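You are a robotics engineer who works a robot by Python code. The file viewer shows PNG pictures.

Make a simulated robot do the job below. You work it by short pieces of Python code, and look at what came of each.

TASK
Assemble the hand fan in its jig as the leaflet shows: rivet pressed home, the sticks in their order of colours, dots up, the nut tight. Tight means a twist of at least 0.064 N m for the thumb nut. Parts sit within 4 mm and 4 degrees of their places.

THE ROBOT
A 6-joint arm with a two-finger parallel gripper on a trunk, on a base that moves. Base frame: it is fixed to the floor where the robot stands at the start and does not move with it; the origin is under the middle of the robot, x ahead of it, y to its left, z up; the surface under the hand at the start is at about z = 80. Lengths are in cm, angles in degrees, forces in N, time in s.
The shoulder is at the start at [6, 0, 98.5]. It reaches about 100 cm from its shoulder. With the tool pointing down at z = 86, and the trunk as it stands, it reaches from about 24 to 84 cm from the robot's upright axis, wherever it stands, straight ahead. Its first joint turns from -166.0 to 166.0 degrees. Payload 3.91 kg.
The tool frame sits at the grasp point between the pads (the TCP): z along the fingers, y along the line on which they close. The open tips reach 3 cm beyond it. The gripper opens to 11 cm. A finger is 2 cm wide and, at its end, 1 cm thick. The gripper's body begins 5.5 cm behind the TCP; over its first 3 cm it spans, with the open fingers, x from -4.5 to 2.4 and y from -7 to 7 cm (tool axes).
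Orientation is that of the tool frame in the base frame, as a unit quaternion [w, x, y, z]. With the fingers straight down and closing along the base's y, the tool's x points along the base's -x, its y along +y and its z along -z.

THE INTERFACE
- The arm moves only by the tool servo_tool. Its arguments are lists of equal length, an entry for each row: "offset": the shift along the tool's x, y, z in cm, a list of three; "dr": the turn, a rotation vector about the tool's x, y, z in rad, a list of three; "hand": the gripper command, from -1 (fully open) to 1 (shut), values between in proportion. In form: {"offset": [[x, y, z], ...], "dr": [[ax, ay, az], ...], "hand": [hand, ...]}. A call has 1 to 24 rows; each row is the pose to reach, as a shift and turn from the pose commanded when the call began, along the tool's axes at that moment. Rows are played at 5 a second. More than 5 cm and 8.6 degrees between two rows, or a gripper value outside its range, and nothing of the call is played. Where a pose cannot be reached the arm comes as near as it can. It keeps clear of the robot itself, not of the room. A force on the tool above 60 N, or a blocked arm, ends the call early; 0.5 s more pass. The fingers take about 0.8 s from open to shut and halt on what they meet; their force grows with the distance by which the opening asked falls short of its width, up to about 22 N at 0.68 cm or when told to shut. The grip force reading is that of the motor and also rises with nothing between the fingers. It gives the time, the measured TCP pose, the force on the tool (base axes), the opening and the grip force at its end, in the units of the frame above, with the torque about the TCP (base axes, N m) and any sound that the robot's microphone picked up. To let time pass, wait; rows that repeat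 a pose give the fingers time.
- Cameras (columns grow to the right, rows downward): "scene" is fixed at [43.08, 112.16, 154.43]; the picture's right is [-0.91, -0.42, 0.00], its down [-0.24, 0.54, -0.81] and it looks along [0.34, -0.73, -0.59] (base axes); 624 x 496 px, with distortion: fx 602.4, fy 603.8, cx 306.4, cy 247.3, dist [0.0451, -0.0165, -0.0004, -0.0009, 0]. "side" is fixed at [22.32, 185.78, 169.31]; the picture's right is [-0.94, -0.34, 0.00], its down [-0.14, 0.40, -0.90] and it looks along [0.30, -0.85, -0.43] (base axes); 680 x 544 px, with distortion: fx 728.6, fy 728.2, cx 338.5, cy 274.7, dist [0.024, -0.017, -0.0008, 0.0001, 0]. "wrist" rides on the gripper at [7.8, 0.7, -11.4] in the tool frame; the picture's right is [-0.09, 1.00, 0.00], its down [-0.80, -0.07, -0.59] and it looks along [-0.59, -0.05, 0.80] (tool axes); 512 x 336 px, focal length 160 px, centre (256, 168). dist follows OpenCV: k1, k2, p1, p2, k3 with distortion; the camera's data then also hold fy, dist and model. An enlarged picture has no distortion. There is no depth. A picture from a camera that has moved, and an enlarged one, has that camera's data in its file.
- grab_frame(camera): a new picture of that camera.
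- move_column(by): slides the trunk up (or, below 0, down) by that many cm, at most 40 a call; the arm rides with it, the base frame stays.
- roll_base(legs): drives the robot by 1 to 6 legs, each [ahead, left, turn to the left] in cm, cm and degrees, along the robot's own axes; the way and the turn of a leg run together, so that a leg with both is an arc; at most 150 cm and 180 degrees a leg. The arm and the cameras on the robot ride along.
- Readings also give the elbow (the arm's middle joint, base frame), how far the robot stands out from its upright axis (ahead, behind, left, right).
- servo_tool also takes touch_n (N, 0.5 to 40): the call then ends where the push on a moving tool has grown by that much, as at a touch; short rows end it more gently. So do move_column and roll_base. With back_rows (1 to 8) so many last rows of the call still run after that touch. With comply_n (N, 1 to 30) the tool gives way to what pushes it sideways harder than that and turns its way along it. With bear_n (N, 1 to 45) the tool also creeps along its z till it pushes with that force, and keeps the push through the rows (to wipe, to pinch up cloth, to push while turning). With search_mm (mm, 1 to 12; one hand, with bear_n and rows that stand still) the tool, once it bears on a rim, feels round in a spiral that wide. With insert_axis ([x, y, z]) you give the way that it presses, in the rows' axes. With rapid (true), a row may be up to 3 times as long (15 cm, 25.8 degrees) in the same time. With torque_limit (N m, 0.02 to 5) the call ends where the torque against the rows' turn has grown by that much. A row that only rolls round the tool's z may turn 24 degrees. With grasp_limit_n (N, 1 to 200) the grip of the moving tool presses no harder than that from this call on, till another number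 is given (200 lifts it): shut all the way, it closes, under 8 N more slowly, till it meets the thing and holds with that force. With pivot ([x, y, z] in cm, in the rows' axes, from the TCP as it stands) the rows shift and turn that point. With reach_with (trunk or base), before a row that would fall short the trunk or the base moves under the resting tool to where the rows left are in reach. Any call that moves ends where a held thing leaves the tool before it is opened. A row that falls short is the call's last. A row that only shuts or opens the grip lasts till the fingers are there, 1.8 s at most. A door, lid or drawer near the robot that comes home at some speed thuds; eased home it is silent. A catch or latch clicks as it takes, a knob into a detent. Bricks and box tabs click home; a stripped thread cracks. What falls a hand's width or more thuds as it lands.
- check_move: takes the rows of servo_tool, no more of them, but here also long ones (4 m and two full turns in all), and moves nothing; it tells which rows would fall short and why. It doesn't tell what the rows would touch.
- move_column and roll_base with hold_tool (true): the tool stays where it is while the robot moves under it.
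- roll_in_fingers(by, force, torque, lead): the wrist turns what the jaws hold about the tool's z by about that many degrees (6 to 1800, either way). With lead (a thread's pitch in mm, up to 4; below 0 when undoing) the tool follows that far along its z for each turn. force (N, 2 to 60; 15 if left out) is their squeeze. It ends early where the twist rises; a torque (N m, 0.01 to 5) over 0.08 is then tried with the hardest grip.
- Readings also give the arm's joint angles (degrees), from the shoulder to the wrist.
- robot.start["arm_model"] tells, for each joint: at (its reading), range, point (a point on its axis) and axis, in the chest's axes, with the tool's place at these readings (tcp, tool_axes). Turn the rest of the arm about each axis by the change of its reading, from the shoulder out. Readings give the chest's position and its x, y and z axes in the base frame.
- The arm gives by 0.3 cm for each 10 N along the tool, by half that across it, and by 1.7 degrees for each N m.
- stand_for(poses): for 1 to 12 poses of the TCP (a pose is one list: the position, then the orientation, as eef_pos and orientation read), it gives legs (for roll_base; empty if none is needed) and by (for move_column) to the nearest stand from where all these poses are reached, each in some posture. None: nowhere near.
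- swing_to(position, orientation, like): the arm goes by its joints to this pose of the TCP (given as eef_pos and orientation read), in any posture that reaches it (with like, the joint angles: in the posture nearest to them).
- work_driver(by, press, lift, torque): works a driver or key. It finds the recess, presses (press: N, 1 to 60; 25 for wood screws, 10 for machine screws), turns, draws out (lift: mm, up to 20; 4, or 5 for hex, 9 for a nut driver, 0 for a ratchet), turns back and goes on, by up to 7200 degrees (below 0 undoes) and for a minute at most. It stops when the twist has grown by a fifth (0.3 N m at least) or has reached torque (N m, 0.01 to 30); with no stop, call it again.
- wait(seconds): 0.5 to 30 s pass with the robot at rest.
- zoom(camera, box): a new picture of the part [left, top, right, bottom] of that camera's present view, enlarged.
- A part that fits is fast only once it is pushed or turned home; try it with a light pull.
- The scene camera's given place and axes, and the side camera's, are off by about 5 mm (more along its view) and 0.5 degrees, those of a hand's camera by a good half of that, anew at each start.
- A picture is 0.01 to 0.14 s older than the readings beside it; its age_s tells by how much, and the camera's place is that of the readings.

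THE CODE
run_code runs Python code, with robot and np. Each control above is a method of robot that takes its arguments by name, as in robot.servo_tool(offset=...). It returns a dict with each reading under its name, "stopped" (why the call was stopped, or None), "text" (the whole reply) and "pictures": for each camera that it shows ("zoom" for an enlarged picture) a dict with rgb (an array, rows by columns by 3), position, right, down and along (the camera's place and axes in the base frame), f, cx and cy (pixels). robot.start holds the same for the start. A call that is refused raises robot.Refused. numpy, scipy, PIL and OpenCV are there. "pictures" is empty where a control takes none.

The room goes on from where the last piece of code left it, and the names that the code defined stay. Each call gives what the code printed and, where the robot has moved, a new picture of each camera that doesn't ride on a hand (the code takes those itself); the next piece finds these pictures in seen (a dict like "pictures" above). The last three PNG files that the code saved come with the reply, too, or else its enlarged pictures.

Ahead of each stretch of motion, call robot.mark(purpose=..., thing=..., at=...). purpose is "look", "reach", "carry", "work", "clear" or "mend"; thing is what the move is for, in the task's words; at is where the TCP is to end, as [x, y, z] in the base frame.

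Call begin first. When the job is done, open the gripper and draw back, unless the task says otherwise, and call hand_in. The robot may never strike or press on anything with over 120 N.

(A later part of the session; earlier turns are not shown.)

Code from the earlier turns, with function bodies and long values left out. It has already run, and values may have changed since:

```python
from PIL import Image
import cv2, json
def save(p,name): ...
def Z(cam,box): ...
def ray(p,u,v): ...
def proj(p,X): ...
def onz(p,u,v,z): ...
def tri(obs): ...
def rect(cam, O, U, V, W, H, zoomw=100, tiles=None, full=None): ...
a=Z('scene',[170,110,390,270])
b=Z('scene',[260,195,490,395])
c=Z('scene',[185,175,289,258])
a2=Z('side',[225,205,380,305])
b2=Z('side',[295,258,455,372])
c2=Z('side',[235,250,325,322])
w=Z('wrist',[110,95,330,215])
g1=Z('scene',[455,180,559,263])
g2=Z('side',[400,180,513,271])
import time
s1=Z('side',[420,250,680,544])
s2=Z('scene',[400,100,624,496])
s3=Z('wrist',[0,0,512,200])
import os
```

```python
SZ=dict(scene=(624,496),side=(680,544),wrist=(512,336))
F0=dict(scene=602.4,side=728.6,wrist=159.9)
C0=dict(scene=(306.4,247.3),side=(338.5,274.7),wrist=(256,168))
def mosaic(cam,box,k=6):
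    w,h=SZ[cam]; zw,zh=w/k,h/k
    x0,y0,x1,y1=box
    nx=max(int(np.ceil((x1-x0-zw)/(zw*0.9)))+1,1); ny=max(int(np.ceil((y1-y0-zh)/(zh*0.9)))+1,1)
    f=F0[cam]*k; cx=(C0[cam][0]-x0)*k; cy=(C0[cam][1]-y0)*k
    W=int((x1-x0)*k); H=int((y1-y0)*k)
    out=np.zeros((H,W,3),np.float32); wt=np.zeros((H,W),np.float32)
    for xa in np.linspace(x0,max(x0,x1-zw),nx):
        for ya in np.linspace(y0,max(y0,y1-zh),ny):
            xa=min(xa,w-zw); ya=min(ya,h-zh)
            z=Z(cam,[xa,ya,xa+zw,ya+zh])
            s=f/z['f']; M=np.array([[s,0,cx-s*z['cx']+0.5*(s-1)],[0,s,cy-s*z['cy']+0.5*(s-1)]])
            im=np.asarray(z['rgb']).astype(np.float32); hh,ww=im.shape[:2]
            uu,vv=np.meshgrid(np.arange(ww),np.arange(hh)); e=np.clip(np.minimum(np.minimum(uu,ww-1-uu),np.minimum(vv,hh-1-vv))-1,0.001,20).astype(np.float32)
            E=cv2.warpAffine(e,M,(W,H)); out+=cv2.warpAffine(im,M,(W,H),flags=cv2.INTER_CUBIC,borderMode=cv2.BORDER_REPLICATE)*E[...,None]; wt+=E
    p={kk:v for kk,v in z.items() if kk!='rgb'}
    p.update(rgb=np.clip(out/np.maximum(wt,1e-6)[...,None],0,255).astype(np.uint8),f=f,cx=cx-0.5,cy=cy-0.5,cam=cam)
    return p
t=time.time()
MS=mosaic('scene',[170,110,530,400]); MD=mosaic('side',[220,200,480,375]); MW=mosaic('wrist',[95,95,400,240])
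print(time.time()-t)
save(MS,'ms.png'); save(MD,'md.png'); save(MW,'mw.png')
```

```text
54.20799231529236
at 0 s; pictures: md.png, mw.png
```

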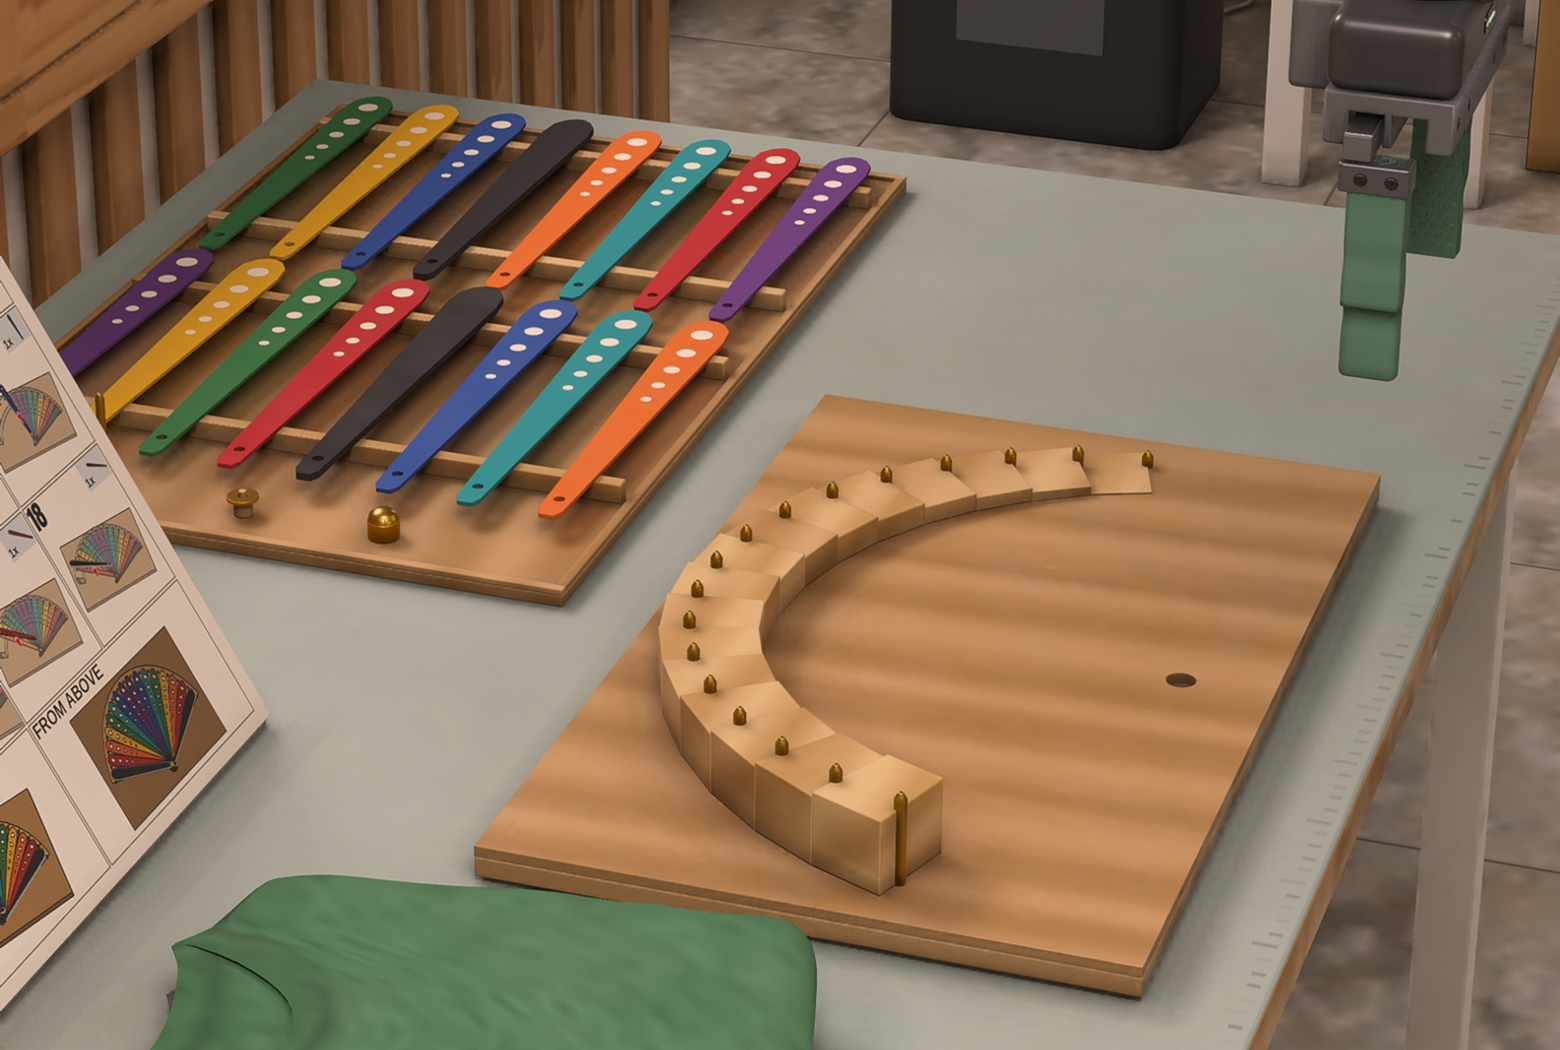

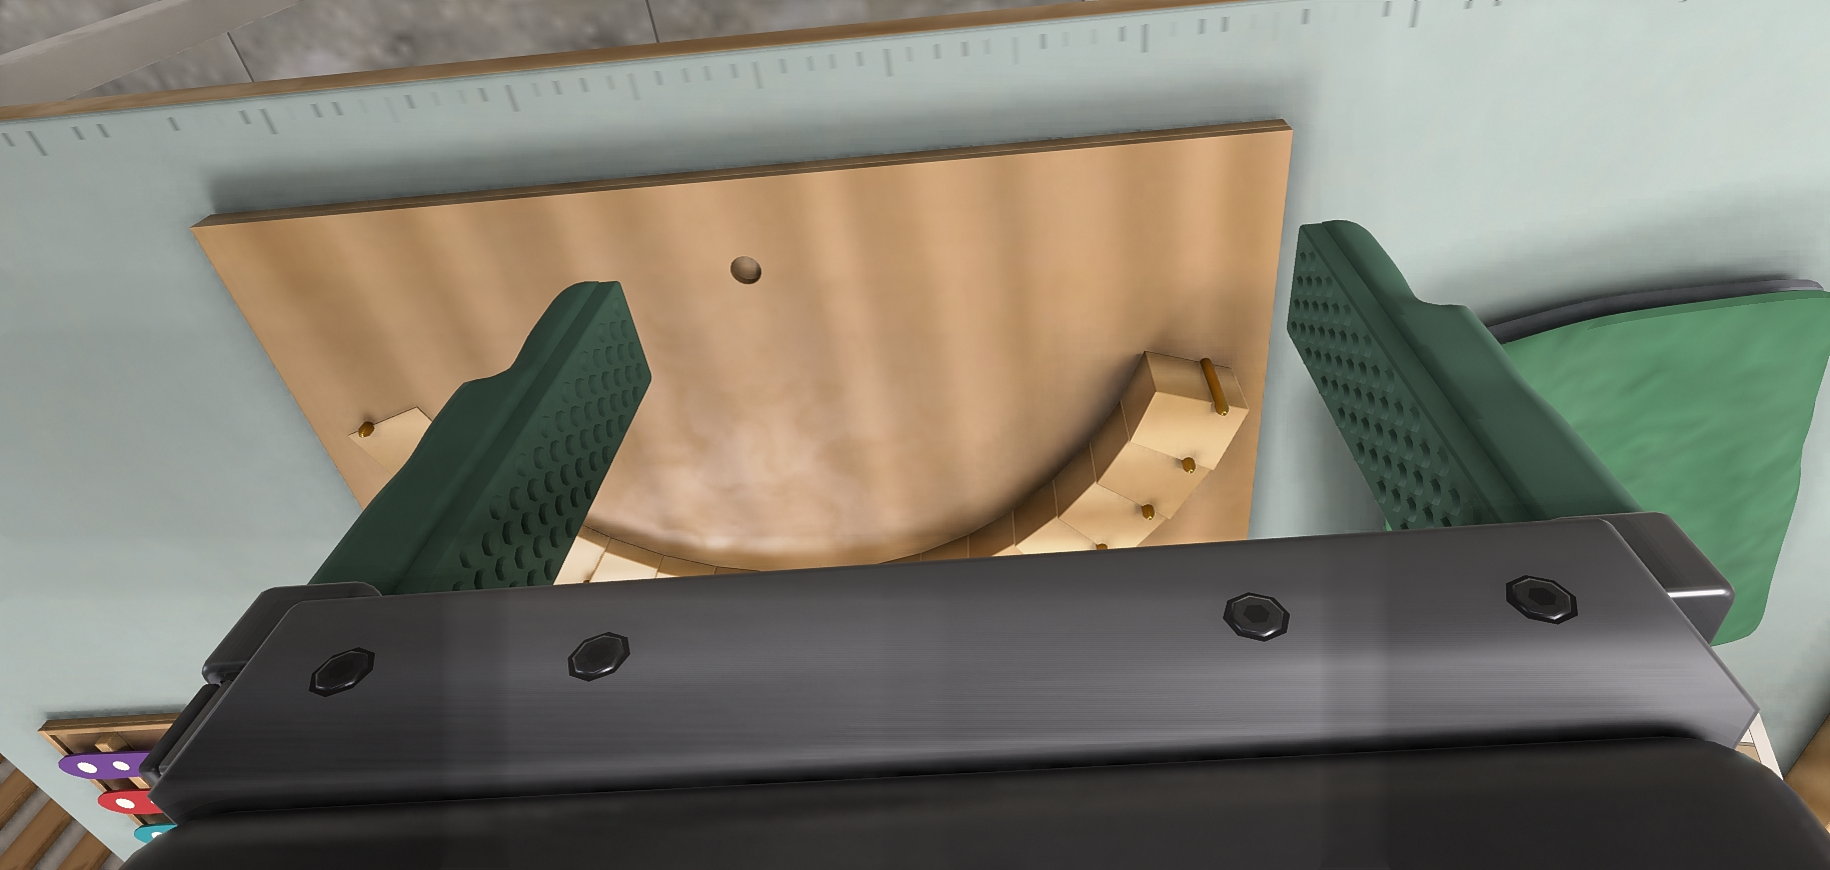

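View /workdir/runs/start0/ms.png

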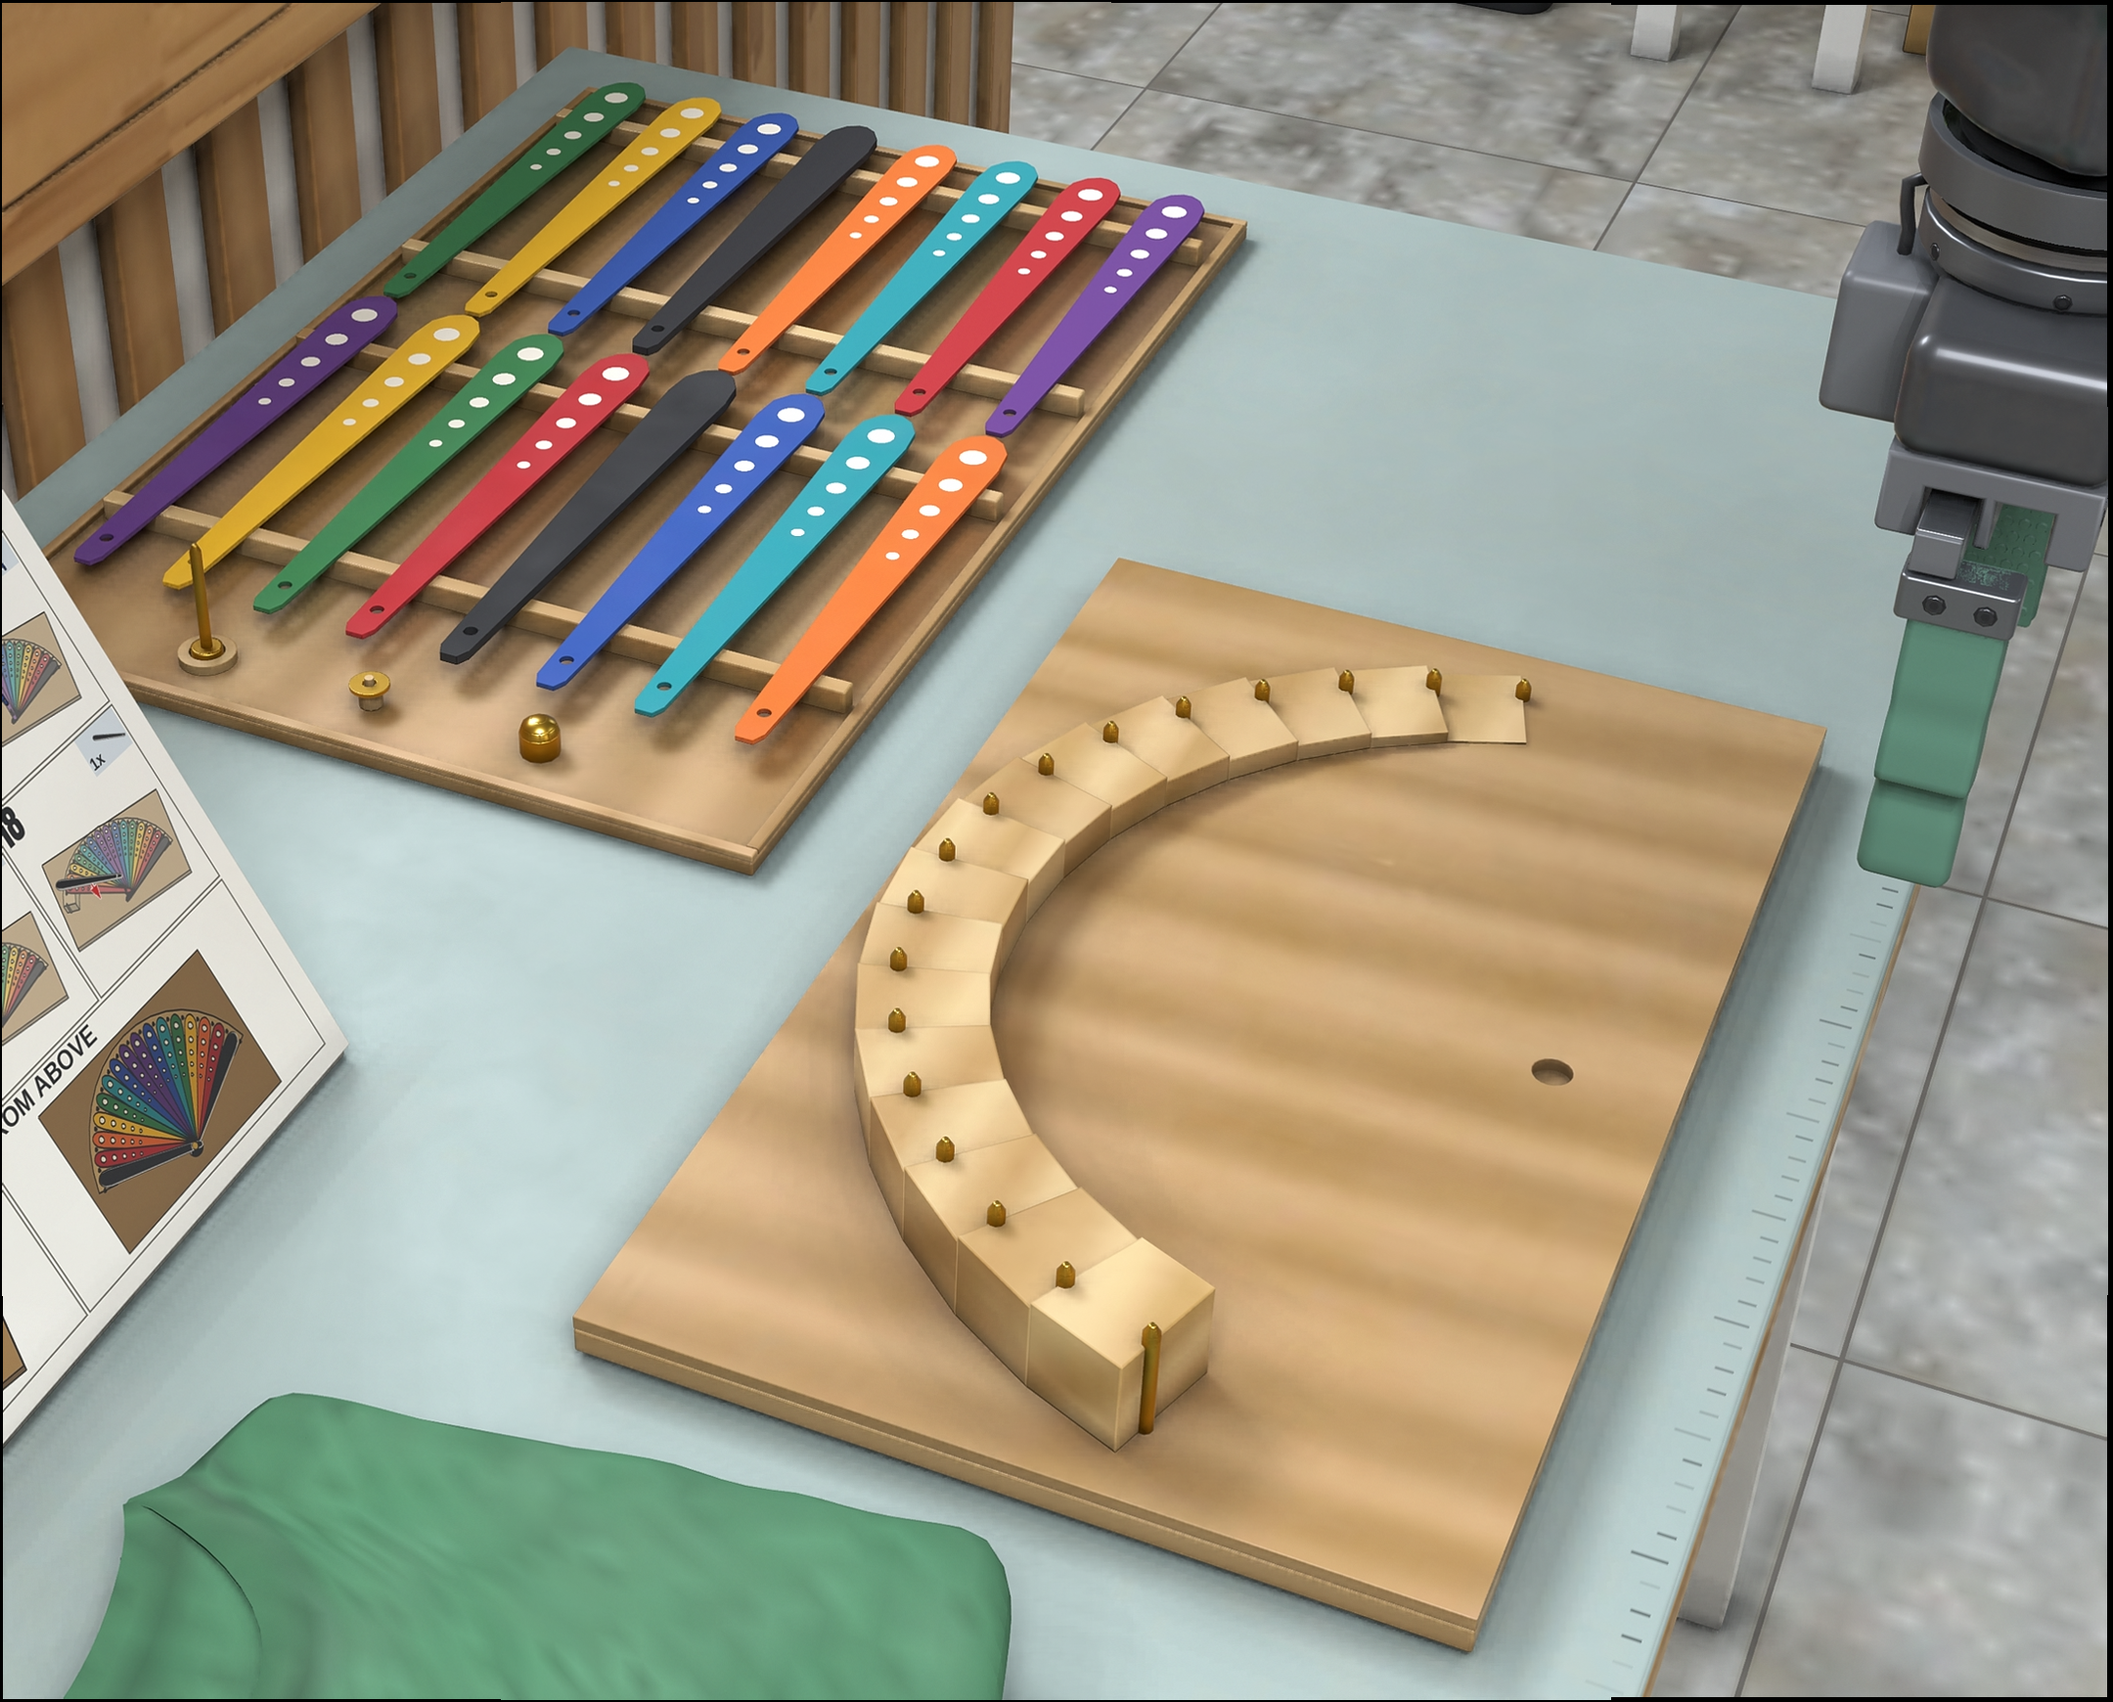

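```python
from scipy import ndimage as ndi, optimize as opt
from scipy.spatial.transform import Rotation as Rot
def dot_centroid(p,u,v,r=26):
    im=p['rgb'].astype(np.float32); x0,y0=max(int(u-r),0),max(int(v-r),0)
    c=im[y0:int(v+r)+1,x0:int(u+r)+1]
    m=c.min(2)
    cu,cv_=int(round(u-x0)),int(round(v-y0))
    hi=np.max(ndi.uniform_filter(m,3)[max(cv_-3,0):cv_+4,max(cu-3,0):cu+4]); 
    lo=np.percentile(m,25)
    lab,n=ndi.label(m>(hi+lo)/2)
    sub=lab[max(cv_-3,0):cv_+4,max(cu-3,0):cu+4]; ids=sub[sub>0]
    if len(ids)==0: return None
    k=np.bincount(ids).argmax(); mk=lab==k
    if mk[0].any() or mk[-1].any() or mk[:,0].any() or mk[:,-1].any(): return None
    md=ndi.binary_dilation(mk,iterations=2); ring=ndi.binary_dilation(mk,iterations=3)&~md
    lo=np.median(m[ring]); hi=np.median(m[ndi.binary_erosion(mk)]) if ndi.binary_erosion(mk).any() else hi
    w=np.clip((m-lo)/(hi-lo),0,1)*md
    yy,xx=np.mgrid[:m.shape[0],:m.shape[1]]
    return np.array([(w*xx).sum()/w.sum()+x0,(w*yy).sum()/w.sum()+y0]),w.sum()
def crops(items,name,r=20,k=8,cols=6):
    tiles=[]
    for p,u,v,lab in items:
        M=np.array([[k,0,-(u-r)*k],[0,k,-(v-r)*k]],float)
        t=cv2.warpAffine(np.ascontiguousarray(p['rgb']),M,(2*r*k,2*r*k),flags=cv2.INTER_CUBIC)
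        c=r*k
        for (a1,b1,a2_,b2_) in [(c-14,c,c-4,c),(c+4,c,c+14,c),(c,c-14,c,c-4),(c,c+4,c,c+14)]: cv2.line(t,(a1,b1),(a2_,b2_),(255,0,255),1)
        cv2.putText(t,str(lab),(3,14),cv2.FONT_HERSHEY_SIMPLEX,0.5,(255,255,0),1); cv2.rectangle(t,(0,0),(2*c-1,2*c-1),(0,0,0),1)
        tiles.append(t)
    while len(tiles)%cols: tiles.append(np.zeros_like(tiles[0]))
    Image.fromarray(np.vstack([np.hstack(tiles[i:i+cols]) for i in range(0,len(tiles),cols)])).save(name)
s=2160/2155
# sticks: A = near row (y larger), B = far row; index 0 = nearest to the robot
bigS={'A0':(992,466),'A1':(898,444),'A2':(806,423),'A4':(627,381),'A5':(541,361),'A6':(455,341),'A7':(371,321),'B0':(1197,216),'B1':(1111,199),'B2':(1028,181),'B3':(945,164),'B5':(784,131),'B6':(706,115),'B7':(628,99)}
smS={'A0':(910,567),'A1':(813,543),'A2':(718,519),'A4':(534,474),'A5':(444,452),'A6':(356,430),'A7':(270,409),'B0':(1132,295),'B1':(1044,276),'B2':(958,258),'B3':(872,240),'B5':(707,204),'B6':(626,187),'B7':(546,170)}
bigD={'A0':(701,335),'A1':(625,324),'A2':(550,314),'A4':(402,292),'A5':(330,282),'A6':(258,272),'A7':(187,261),'B0':(846,169),'B1':(776,160),'B2':(706,151),'B3':(637,142),'B5':(501,124),'B6':(434,116),'B7':(368,107)}
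smD={'A0':(644,399),'A1':(567,388),'A2':(490,376),'A4':(339,354),'A5':(264,343),'A6':(190,332),'A7':(118,321),'B0':(799,222),'B1':(727,212),'B2':(656,203),'B3':(586,194),'B5':(446,175),'B6':(378,166),'B7':(310,157)}
views={'S':MS,'D':MD,'W0':MW}
OBS=[]
for k_ in bigS:
    for nm,ds,dd in (('d0',bigS,bigD),('d4',smS,smD)):
        OBS.append(('S',k_+nm,*dot_centroid(MS,ds[k_][0]*s,ds[k_][1]*s)[0],0.4))
        OBS.append(('D',k_+nm,*dot_centroid(MD,*dd[k_])[0],0.4))
OBS.append(('W0','B0d0',*dot_centroid(MW,87,767)[0],0.6)); OBS.append(('W0','B1d0',*dot_centroid(MW,125,803)[0],0.6))
man=[('S','c1',1141*s,569*s),('S','c2',1863*s,742*s),('S','c3',1508*s,1654*s),('S','c4',584*s,1343*s),('S','c3b',1500*s,1687*s),('S','c4b',587*s,1376*s),('S','hole',1583*s,1093*s),
('D','c1',826,394),('D','c2',1380,475),('D','c3',1143,968),('D','c4',474,846),('D','c3b',1140,999),('D','c4b',476,876),('D','hole',1181,680),
('W0','c2',191,227),('W0','c3',1293,129),('W0','c3b',1283,119),('W0','c2b',210,215),('W0','hole',746,270),
('S','k1',1238*s,1314*s),('S','k2',1143*s,1395*s),('S','k1b',1231*s,1400*s),('S','k2b',1137*s,1480*s),('S','k0',1556*s,758*s),
('D','k1',943,779),('D','k2',881,823),('D','k1b',941,852),('D','k2b',880,895),('D','k0',1151,493),
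('W0','k1',1155,392),('W0','k2',1249,407),('W0','k1b',1145,351),('W0','k0',417,407),
('S','sc1',1972*s,617*s),('S','sc2',2025*s,629*s),('D','sc1',1360,180),('D','sc2',1392,184)]
crops([(views[a_],u,v,a_+n) for a_,n,u,v in man],'a.png',r=24,k=5,cols=7)
```

```text
at 0 s; pictures: a.png
```

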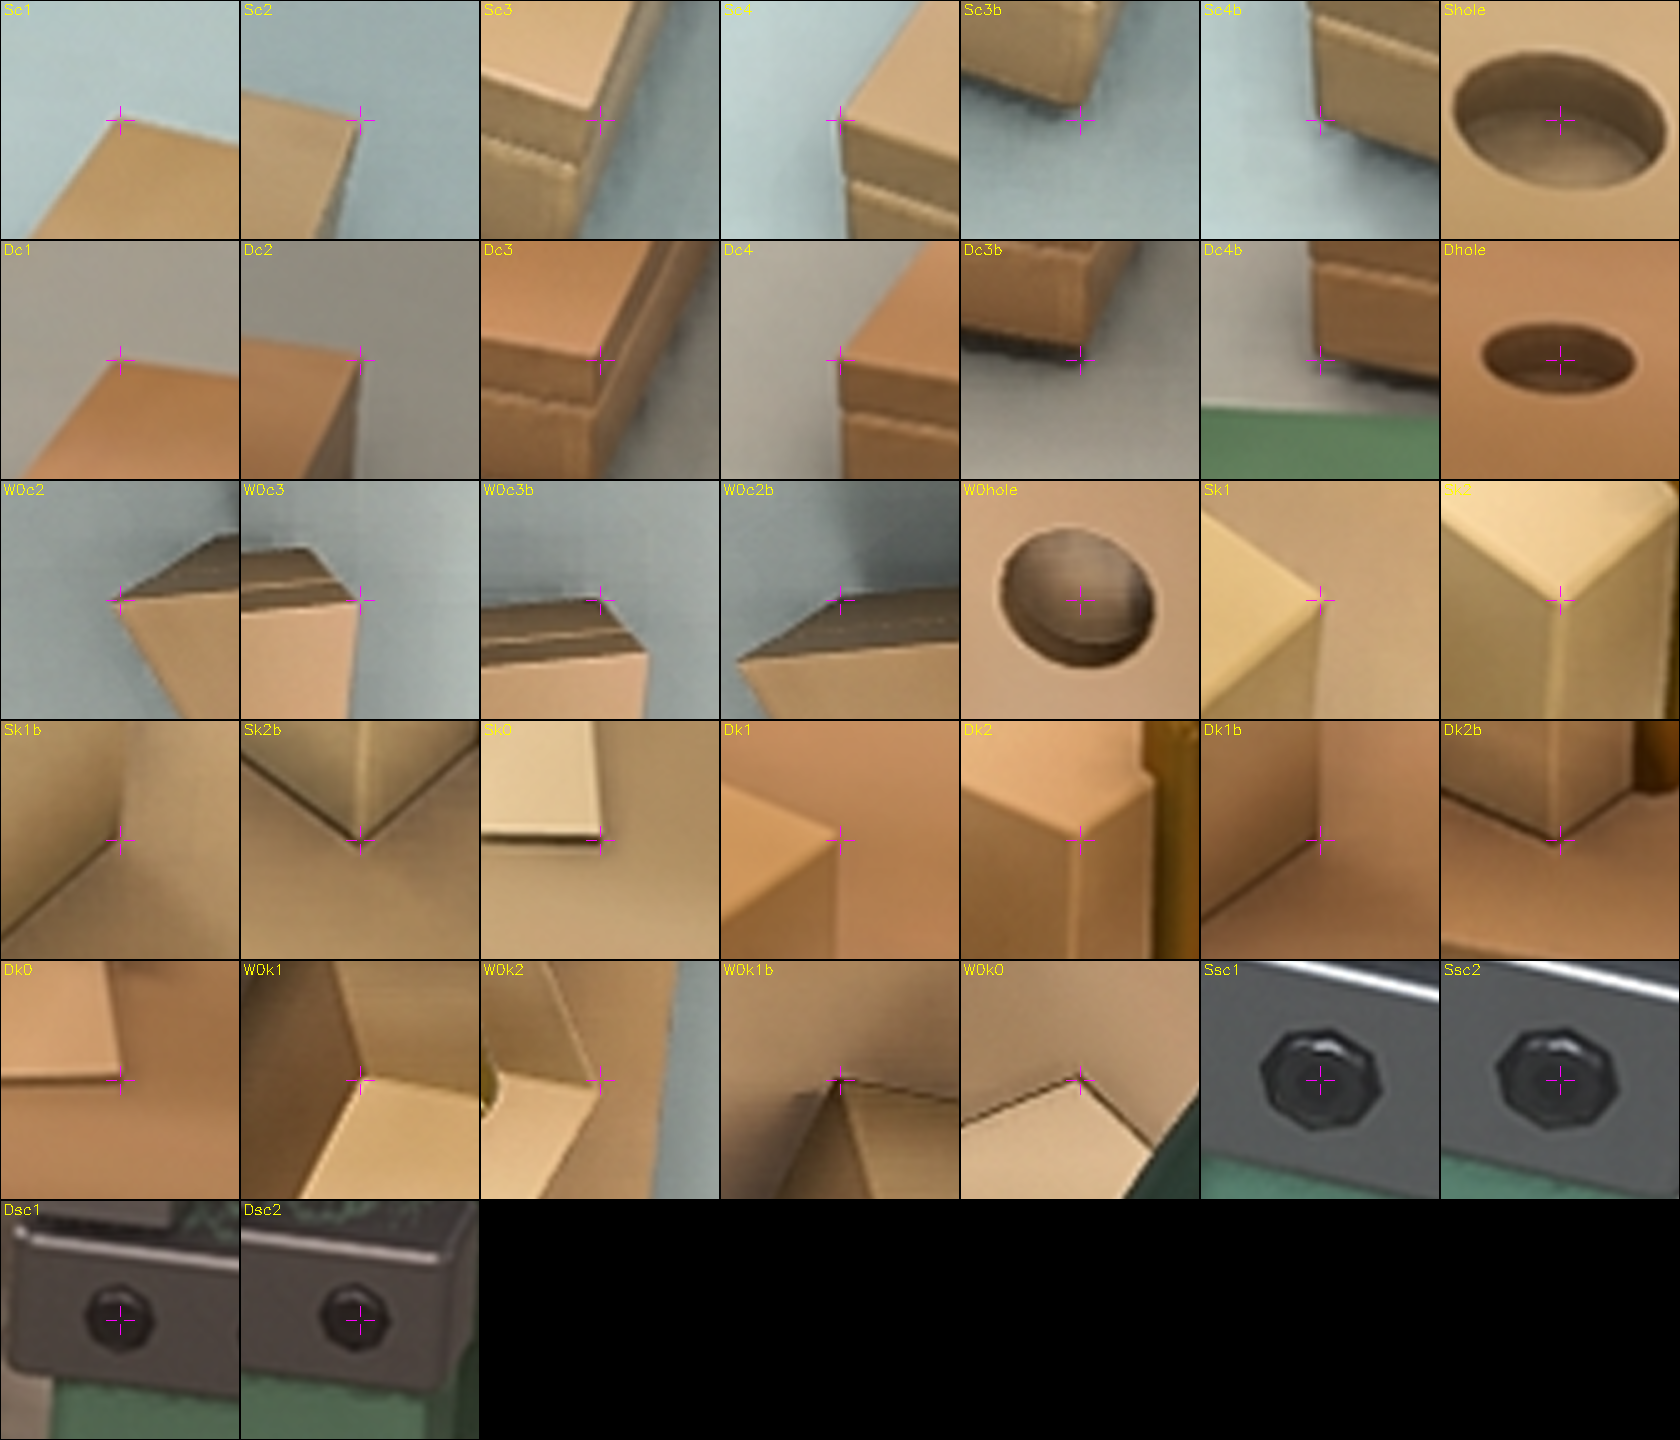

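```python
corr={('S','c1'):(0,-1),('S','c3'):(-1.5,-2),('S','c3b'):(0,-2),('S','c4b'):(0,0.5),('D','c2'):(0.5,-1),('D','c3'):(0,-1),('D','c3b'):(0,-2),('D','c4b'):(-1.5,-3),('D','hole'):(-0.4,-0.4),('W0','c2'):(-0.5,0),('W0','c3'):(-0.5,0),('W0','c3b'):(0,-0.5),('W0','c2b'):(0,-0.5),('W0','hole'):(-0.5,-0.5),
('S','k1'):(1,-0.5),('S','k2b'):(0,1.5),('S','k0'):(0.3,-1),('D','k2'):(-0.5,-1),('D','k2b'):(-1,1),('D','k0'):(0,-1),('W0','k1'):(0.5,-0.5),('W0','k1b'):(0,-0.5),('S','sc2'):(-0.6,0)}
for a_,n,u,v in man:
    du,dv=corr.get((a_,n),(0,0)); OBS.append((a_,n,u+du,v+dv,0.4 if n in('hole','sc1','sc2') else 0.9))
def q2R(q): return Rot.from_quat([q[1],q[2],q[3],q[0]]).as_matrix()
def R2q(R): q=Rot.from_matrix(R).as_quat(); return [q[3],q[0],q[1],q[2]]
def camR(p):
    R=np.array([p['right'],p['down'],p['along']]).T; u,s_,vt=np.linalg.svd(R); return u@vt
Rt0=q2R(robot.start['orientation']); pt0=np.array(robot.start['eef_pos'])
Rct=Rt0.T@camR(MW); pct=Rt0.T@(np.array(MW['position'])-pt0); print(Rct,pct)
def toolpose(p):
    Rt=camR(p)@Rct.T; return np.array(p['position'])-Rt@pct, Rt
# tool-frame points
TOBS=[('W0','fLp',621.5,282,2.),('W0','fLm',651.5,378,2.),('W0','fRp',1300,225,2.),('W0','fRm',1287,328,2.)]
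PLANES={'zs':lambda n:n[0] in 'AB' and n[2] in 'dh' and n[1]!='3' if n[0]=='A' else (n[0]=='B' and n[2] in 'dh' and n[1]!='4'),'zb':lambda n:n in('c1','c2','c3','c4','hole','k1b','k2b'),'zt':lambda n:n in('c2b','c3b','c4b')}
CAL=dict(scene=np.zeros(6),side=np.zeros(6),wrist=np.zeros(6))
VD={}
def cal(p,vn=None,C=None):
    C=C or CAL; d=C[p['cam']]; R=camR(p); o=np.array(p['position'],float)
    if p['cam']=='wrist':
        pt,Rt=toolpose(p)
        if vn in VD: pt=pt+VD[vn][:3]; Rt=Rot.from_rotvec(VD[vn][3:]).as_matrix()@Rt
        o=pt+Rt@(pct+d[:3]); R=Rt@Rct@Rot.from_rotvec(d[3:]).as_matrix()
    else:
        o=o+d[:3]; R=R@Rot.from_rotvec(d[3:]).as_matrix()
    q=dict(p); q.update(position=o,right=R[:,0],down=R[:,1],along=R[:,2]); return q
def intool(p,C=None):
    d=(C or CAL)['wrist']; R=Rct@Rot.from_rotvec(d[3:]).as_matrix()
    q=dict(p); q.update(position=pct+d[:3],right=R[:,0],down=R[:,1],along=R[:,2]); return q
PTS={}; PL={'zs':82.,'zb':81.2,'zt':80.}
def BA(extra=None,verbose=True,sp=0.03,sr=0.05):
    names=sorted({o[1] for o in OBS}); wv=[k for k in views if views[k]['cam']=='wrist' and any(o[0]==k for o in OBS)]
    for n in names:
        if n not in PTS:
            ob=[(cal(views[o[0]],o[0]),o[2],o[3]) for o in OBS if o[1]==n]
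            PTS[n]=tri(ob)[0] if len(ob)>1 else onz(*ob[0],81.)
    pln=list(PL); ni={n:i for i,n in enumerate(names)}
    x0=np.concatenate([CAL['scene'],CAL['side'],CAL['wrist'],[PL[k] for k in pln]]+[VD.get(k,np.zeros(6)) for k in wv]+[PTS[n] for n in names])
    byv={k:[o for o in OBS if o[0]==k] for k in views}; byv={k:(np.array([ni[o[1]] for o in v]),np.array([o[2:5] for o in v],float)) for k,v in byv.items() if v}
    pm={k:[ni[n] for n in names if len(n)>=2 and PLANES[k](n+'  '[:max(0,3-len(n))] if k=='zs' else n)] for k in pln}
    nv=18+len(pln)
    def unpack(x):
        CAL.update(scene=x[:6],side=x[6:12],wrist=x[12:18])
        for i,k in enumerate(pln): PL[k]=x[18+i]
        for i,k in enumerate(wv): VD[k]=x[nv+6*i:nv+6*i+6]
        return x[nv+6*len(wv):].reshape(-1,3)
    def f(x):
        P=unpack(x); r=[]
        for k,(idx,uv) in byv.items():
            r.append(((proj(cal(views[k],k),P[idx])-uv[:,:2])/uv[:,2:]).ravel())
        for c_ in('scene','side'): r+= [CAL[c_][:3]/0.6,CAL[c_][3:]/np.radians(0.5)]
        r+=[CAL['wrist'][:3]/0.3,CAL['wrist'][3:]/np.radians(0.3)]
        for k in wv: r+=[VD[k][:3]/sp,VD[k][3:]/np.radians(sr)]
        for k in pln: r.append((P[pm[k],2]-PL[k])/0.01)
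        if extra: r+=extra(lambda n:P[ni[n]])
        return np.concatenate(r)
    sol=opt.least_squares(f,x0,x_scale='jac',loss='soft_l1',f_scale=2.5,max_nfev=40)
    P=unpack(sol.x.copy())
    for n in names: PTS[n]=P[ni[n]].copy()
    cov=np.linalg.pinv(sol.jac.T@sol.jac); sd=np.sqrt(np.diag(cov))
    if verbose:
        print('cost',sol.cost,len(sol.fun))
        for i,c_ in enumerate(CAL): print(c_,CAL[c_][:3],np.degrees(CAL[c_][3:]),'sd',sd[6*i:6*i+3],np.degrees(sd[6*i+3:6*i+6]))
        print(PL,sd[18:nv])
        for k,(idx,uv) in byv.items():
            e=proj(cal(views[k],k),P[idx])-uv[:,:2]; en=np.linalg.norm(e,axis=1); print(k,'rms',np.sqrt((en**2).mean()).round(2),'worst',names[idx[en.argmax()]],e[en.argmax()], (VD[k][:3],np.degrees(VD[k][3:])) if k in VD else '')
    return {n:sd[nv+6*len(wv)+3*i:][:3] for n,i in ni.items()}
FT={'fLp':(1,-5.5,3),'fLm':(-1,-5.5,3),'fRp':(1,5.5,3),'fRm':(-1,5.5,3)}
def extra(P):
    r=[(P('c2')-P('c2b'))[:2]/0.02,(P('c3')-P('c3b'))[:2]/0.02,(P('c4')-P('c4b'))[:2]/0.02,(P('k1')-P('k1b'))[:2]/0.02,(P('k2')-P('k2b'))[:2]/0.02,(P('k1')-P('k2'))[2:]/0.02]
    r.append((P('c1')+P('c3')-P('c2')-P('c4'))[:2]/0.02); r.append(np.array([np.linalg.norm(P('c1')-P('c3'))-np.linalg.norm(P('c2')-P('c4'))])/0.02)
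    m=Rt0.T@((P('sc1')+P('sc2'))/2-pt0); r.append(m[:1]/0.06)
    return r
SD=BA(extra)
for n in ['hole','c1','c2','c3','c4','k0','k1','sc1','sc2','A0d0','A0d4','A7d0','A7d4','B0d0','B0d4','B7d0','B7d4']: print(n,PTS[n],SD[n])
for v_,n,u,v,_ in TOBS: print(n,proj(intool(MW),FT[n]),(u,v),onz(intool(MW),u,v,3))
```

```text
[[-0.085 -0.802 -0.591]
 [ 0.996 -0.069 -0.05 ]
 [-0.001 -0.593  0.805]] [  7.701   0.712 -11.301]
cost 1797.881361551029 267
scene [0.173 0.325 0.116] [ 0.257 -0.287  0.786] sd [0.231 0.328 0.325] [0.125 0.169 0.196]
side [-0.17   0.061  0.278] [-0.004  0.14   0.301] sd [0.469 0.525 0.429] [0.118 0.171 0.161]
wrist [-0.294 -0.017 -0.156] [-0.644 -0.981  0.906] sd [0.22  0.292 0.284] [0.291 0.385 0.407]
{'zs': np.float64(78.31315190048092), 'zb': np.float64(82.00650060446063), 'zt': np.float64(80.63997405764087)} [0.49  0.357 0.359]
S rms 3.65 worst c1 [ 1.927 13.128] 
D rms 6.2 worst c4 [ -1.732 -11.056] 
W0 rms 9.85 worst B0d0 [-16.793  -3.425] (array([0.01 , 0.009, 0.002]), array([-0.099,  0.012, -0.765]))
hole [57.695 25.413 82.002] [0.135 0.396 0.358]
c1 [80.471  2.644 82.009] [0.225 0.546 0.358]
c2 [53.246  2.997 82.011] [0.179 0.544 0.358]
c3 [53.854 47.903 81.998] [0.124 0.348 0.357]
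c4 [81.041 47.517 82.006] [0.206 0.375 0.358]
k0 [63.201  7.856 81.801] [0.183 0.514 0.371]
k1 [63.333 42.186 85.274] [0.133 0.367 0.347]
sc1 [ 47.924  44.858 113.462] [0.069 0.548 0.368]
sc2 [ 46.888  44.23  113.053] [0.069 0.525 0.356]
A0d0 [91.182 -8.692 78.479] [0.378 0.86  0.518]
A0d4 [91.304 -0.376 78.317] [0.351 0.758 0.49 ]
A7d0 [121.547 -10.007  78.31 ] [0.557 0.895 0.49 ]
A7d4 [121.598  -1.387  78.312] [0.553 0.84  0.49 ]
B0d0 [ 91.525 -33.971  78.318] [0.428 0.992 0.49 ]
B0d4 [ 91.05  -25.056  78.564] [0.422 1.048 0.555]
B7d0 [121.669 -35.607  78.27 ] [0.589 1.084 0.491]
B7d4 [121.494 -26.65   78.31 ] [0.572 1.013 0.49 ]
fLp [636.429 249.529] (621.5, 282) [ 0.447 -5.937  3.   ]
fLm [671.81  352.421] (651.5, 378) [-1.489 -6.023  3.   ]
fRp [1317.213  181.08 ] (1300, 225) [0.277 5.306 3.   ]
fRm [1304.079  293.729] (1287, 328) [-1.649  5.275  3.   ]
at 0 s; pictures: none, as the robot has not moved
```

```python
class Sol: pass
def GN(f,x0,it=12,hub=3.0):
    x=x0.copy()
    for i in range(it):
        r=f(x); J=np.empty((len(r),len(x)))
        for j in range(len(x)):
            xx=x.copy(); xx[j]+=1e-5; J[:,j]=(f(xx)-r)/1e-5
        w=np.ones(len(r)) if i<2 else np.sqrt(np.minimum(1,hub/np.maximum(np.abs(r),1e-9)))
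        dx=np.linalg.lstsq(J*w[:,None],-r*w,rcond=1e-10)[0]; x=x+dx
        if np.abs(dx).max()<2e-4 and i>=2: break
    s_=Sol(); s_.x=x; s_.fun=f(x); s_.jac=J*w[:,None]; s_.cost=0.5*(s_.fun**2).sum(); return s_
import types
opt=types.SimpleNamespace(least_squares=lambda f,x0,**k:GN(f,x0),sp=__import__('scipy.optimize').optimize)
SD=BA(extra)
for n in ['hole','c1','c2','c3','c4','k0','k1','sc1','sc2','A0d0','A0d4','A7d0','A7d4','B0d0','B0d4','B7d0','B7d4']: print(n,PTS[n],SD[n])
for v_,n,u,v,_ in TOBS: print(n,proj(intool(MW),FT[n]),(u,v),onz(intool(MW),u,v,3))
```

```text
cost 11.540140115541336 267
scene [ 0.147  0.506 -0.069] [-0.355 -0.193 -0.233] sd [0.199 0.297 0.275] [0.068 0.134 0.115]
side [-0.157 -0.192 -0.258] [-0.137  0.24   0.045] sd [0.402 0.512 0.332] [0.064 0.144 0.088]
wrist [ 0.068 -0.079 -0.082] [-0.033 -0.148  0.001] sd [0.115 0.288 0.259] [0.135 0.15  0.145]
{'zs': np.float64(81.65662024395051), 'zb': np.float64(81.43154088316878), 'zt': np.float64(80.12157959003686)} [0.334 0.326 0.329]
S rms 0.27 worst c4b [-0.67  -0.777] 
D rms 0.34 worst c4b [0.53 1.18] 
W0 rms 0.73 worst k2 [-0.397  1.605] (array([-0.001, -0.001,  0.001]), array([-0.003, -0.001, -0.002]))
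hole [57.141 26.022 81.43 ] [0.095 0.338 0.326]
c1 [80.159  3.569 81.432] [0.187 0.432 0.326]
c2 [53.217  3.489 81.431] [0.135 0.42  0.326]
c3 [53.084 48.53  81.431] [0.078 0.285 0.326]
c4 [80.026 48.613 81.43 ] [0.155 0.306 0.326]
k0 [62.687  9.126 81.575] [0.138 0.401 0.333]
k1 [62.611 42.997 84.751] [0.094 0.301 0.318]
sc1 [ 47.889  43.393 111.862] [0.059 0.313 0.273]
sc2 [ 46.784  43.325 111.824] [0.059 0.312 0.272]
A0d0 [87.958 -0.575 81.657] [0.221 0.452 0.335]
A0d4 [87.947  7.448 81.657] [0.209 0.425 0.335]
A7d0 [115.938  -0.509  81.657] [0.322 0.488 0.335]
A7d4 [115.919   7.513  81.657] [0.315 0.463 0.335]
B0d0 [ 87.989 -24.046  81.657] [0.263 0.542 0.335]
B0d4 [ 87.982 -16.023  81.657] [0.247 0.51  0.335]
B7d0 [115.989 -23.977  81.657] [0.352 0.573 0.335]
B7d4 [115.97  -15.95   81.657] [0.34  0.543 0.335]
fLp [633.229 275.572] (621.5, 282) [ 0.901 -5.729  3.   ]
fLm [665.985 376.85 ] (651.5, 378) [-1.002 -5.764  3.   ]
fRp [1306.851  221.777] (1300, 225) [0.954 5.398 3.   ]
fRm [1292.495  330.446] (1287, 328) [-0.943  5.4    3.   ]
at 0 s; pictures: none, as the robot has not moved
```

```python
def extra_f(P):
    r=extra(P); w=intool(MW)
    q={n:onz(w,u,v,3) for _,n,u,v,_ in TOBS}
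    r.append(np.array([(q['fLp'][1]+q['fRp'][1]+q['fLm'][1]+q['fRm'][1])/4/0.04,(q['fLp'][0]+q['fRp'][0]+q['fLm'][0]+q['fRm'][0])/4/0.06,(q['fRp'][1]+q['fRm'][1]-q['fLp'][1]-q['fLm'][1]-22)/2/0.12]))
    return r
SD=BA(extra_f)
for n in ['hole','c1','c2','c3','c4','k0','k1','A0d0','A7d0','B0d0','B7d0']: print(n,PTS[n],SD[n])
def topview(p,x0,x1,y0,y1,z,ppc=30,grid=True):
    # picture right = -y, up = +x
    W=int((y1-y0)*ppc); H=int((x1-x0)*ppc)
    uu,vv=np.meshgrid(np.arange(W),np.arange(H)); P=np.stack([x1-vv/ppc,y1-uu/ppc,np.full(uu.shape,z)],-1)
    q=proj(p,P).astype(np.float32); im=cv2.remap(np.ascontiguousarray(p['rgb']),q[...,0],q[...,1],cv2.INTER_CUBIC)
    if grid:
        for x in range(int(np.ceil(x0)),int(x1)+1):
            v=int(round((x1-x)*ppc)); cv2.line(im,(0,v),(10,v),(0,0,0),1); cv2.putText(im,str(x),(12,v+4),0,0.35,(0,0,0),1)
        for y in range(int(np.ceil(y0)),int(y1)+1):
            u=int(round((y1-y)*ppc)); cv2.line(im,(u,0),(u,10),(0,0,0),1); cv2.putText(im,str(y),(u-6,22),0,0.35,(0,0,0),1)
    return im
Image.fromarray(topview(cal(MS),83,121,-29,26,PL['zs'])).save('a.png')
```

```text
cost 11.972187023315387 270
scene [ 0.131  0.571 -0.188] [-0.367 -0.216 -0.234] sd [0.198 0.259 0.209] [0.066 0.129 0.114]
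side [-0.173 -0.2   -0.369] [-0.15   0.219  0.044] sd [0.4   0.491 0.291] [0.063 0.14  0.088]
wrist [0.038 0.082 0.032] [-0.031 -0.135 -0.011] sd [0.083 0.056 0.111] [0.13  0.146 0.14 ]
{'zs': np.float64(81.58243873544248), 'zb': np.float64(81.36704034158984), 'zt': np.float64(80.05870145614622)} [0.187 0.178 0.18 ]
S rms 0.27 worst c4b [-0.662 -0.779] 
D rms 0.34 worst c4b [0.549 1.183] 
W0 rms 0.74 worst k2 [-0.402  1.652] (array([-0.003, -0.001,  0.001]), array([-0.004, -0.001, -0.002]))
hole [57.149 26.204 81.366] [0.087 0.093 0.177]
c1 [80.15   3.789 81.367] [0.174 0.19  0.178]
c2 [53.235  3.703 81.366] [0.126 0.176 0.178]
c3 [53.09  48.681 81.367] [0.072 0.078 0.178]
c4 [80.006 48.771 81.366] [0.137 0.121 0.178]
k0 [62.693  9.332 81.509] [0.13  0.163 0.188]
k1 [62.607 43.158 84.684] [0.086 0.085 0.171]
A0d0 [87.945 -0.363 81.583] [0.205 0.222 0.188]
A7d0 [115.901  -0.292  81.582] [0.29  0.277 0.188]
B0d0 [ 87.98  -23.799  81.582] [0.249 0.298 0.188]
B7d0 [115.953 -23.725  81.582] [0.324 0.341 0.188]
at 0 s; pictures: a.png
```

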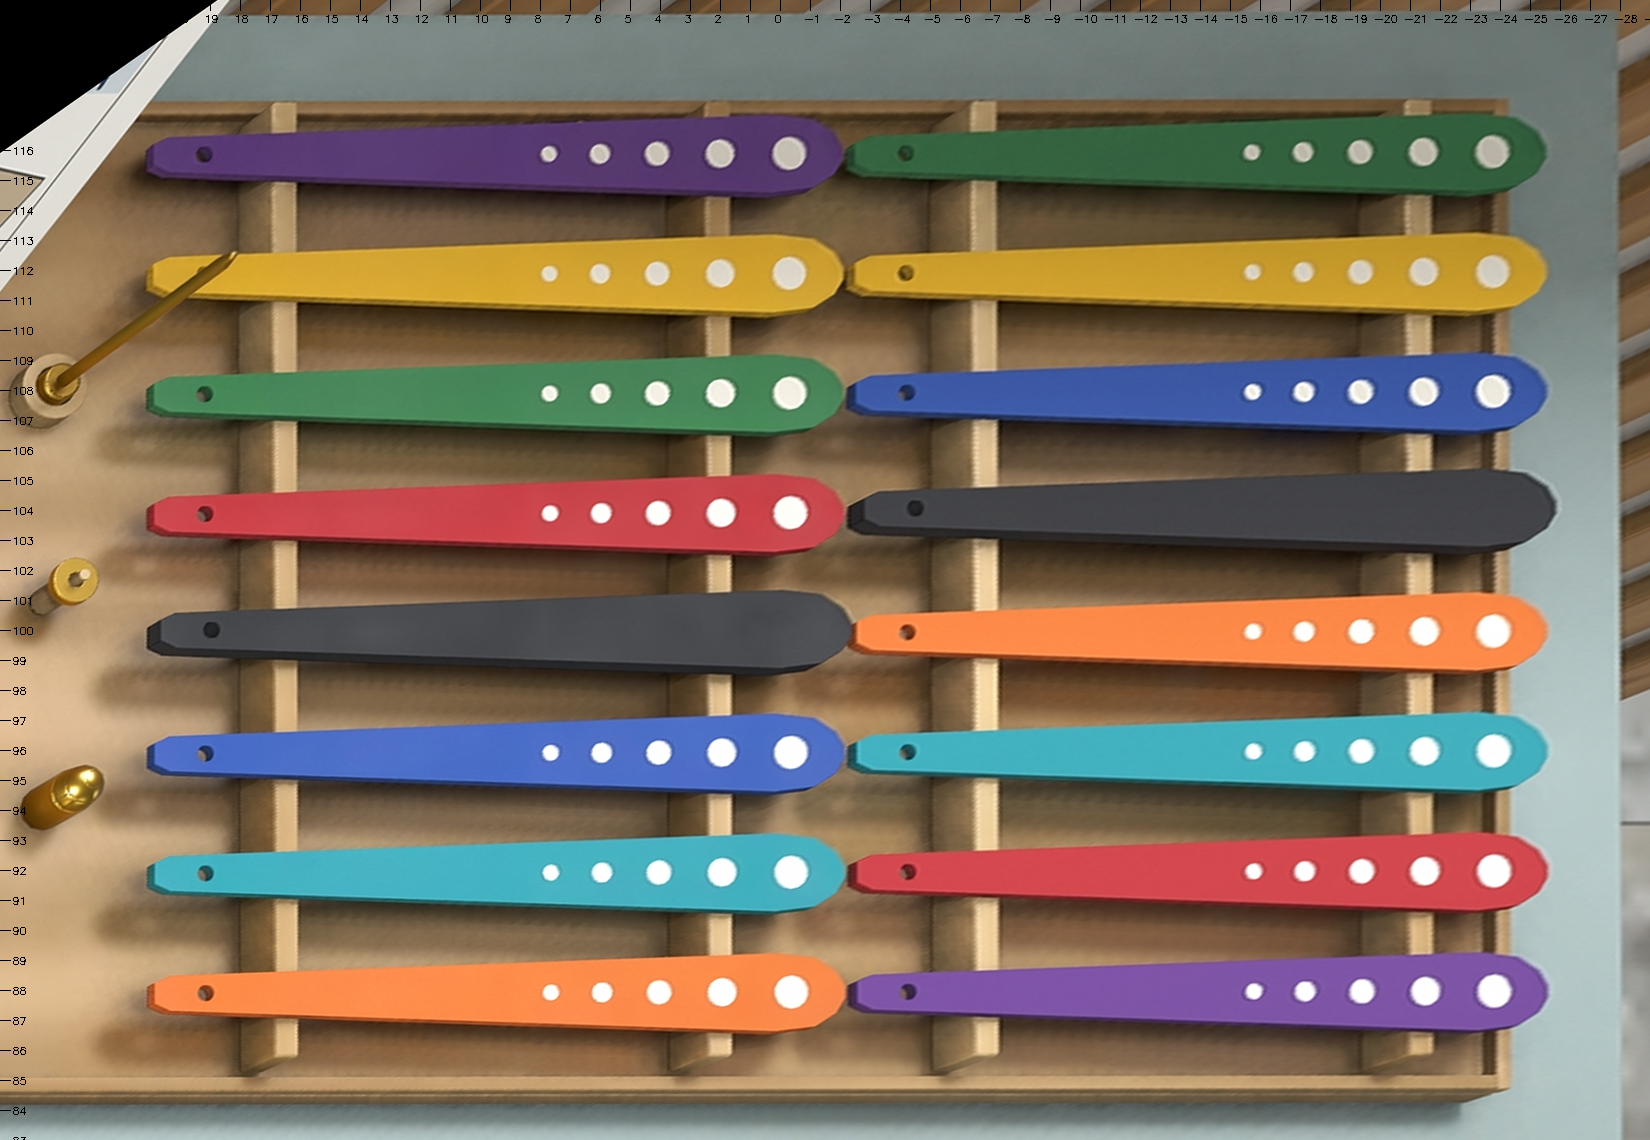

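```python
pinS=[(1554,692),(1463,682),(1373,683),(1288,693),(1207,711),(1133,736),(1067,769),(1011,809),(966,856),(934,909),(916,967),(915,1030),(930,1095),(964,1161),(1017,1226),(1088,1288),(1176,1350)]
pinD=[(1148,451),(1078,446),(1010,448),(946,455),(886,466),(832,482),(785,502),(746,525),(716,551),(697,580),(689,611),(693,643),(710,675),(740,707),(782,737),(836,764),(901,792)]
crops([(MS,u*s,v*s,'S%d'%i) for i,(u,v) in enumerate(pinS)]+[(MD,u,v,'D%d'%i) for i,(u,v) in enumerate(pinD)]+[(MW,1224,412,'W16'),(MW,1190,470,'W15')],'a.png',r=20,k=5,cols=9)
crops([(MS,205*s,620*s,'rivet'),(MS,377*s,703*s,'washer'),(MS,551*s,752*s,'nut')],'b.png',r=75,k=4,cols=3)
```

```text
at 0 s; pictures: a.png, b.png
```

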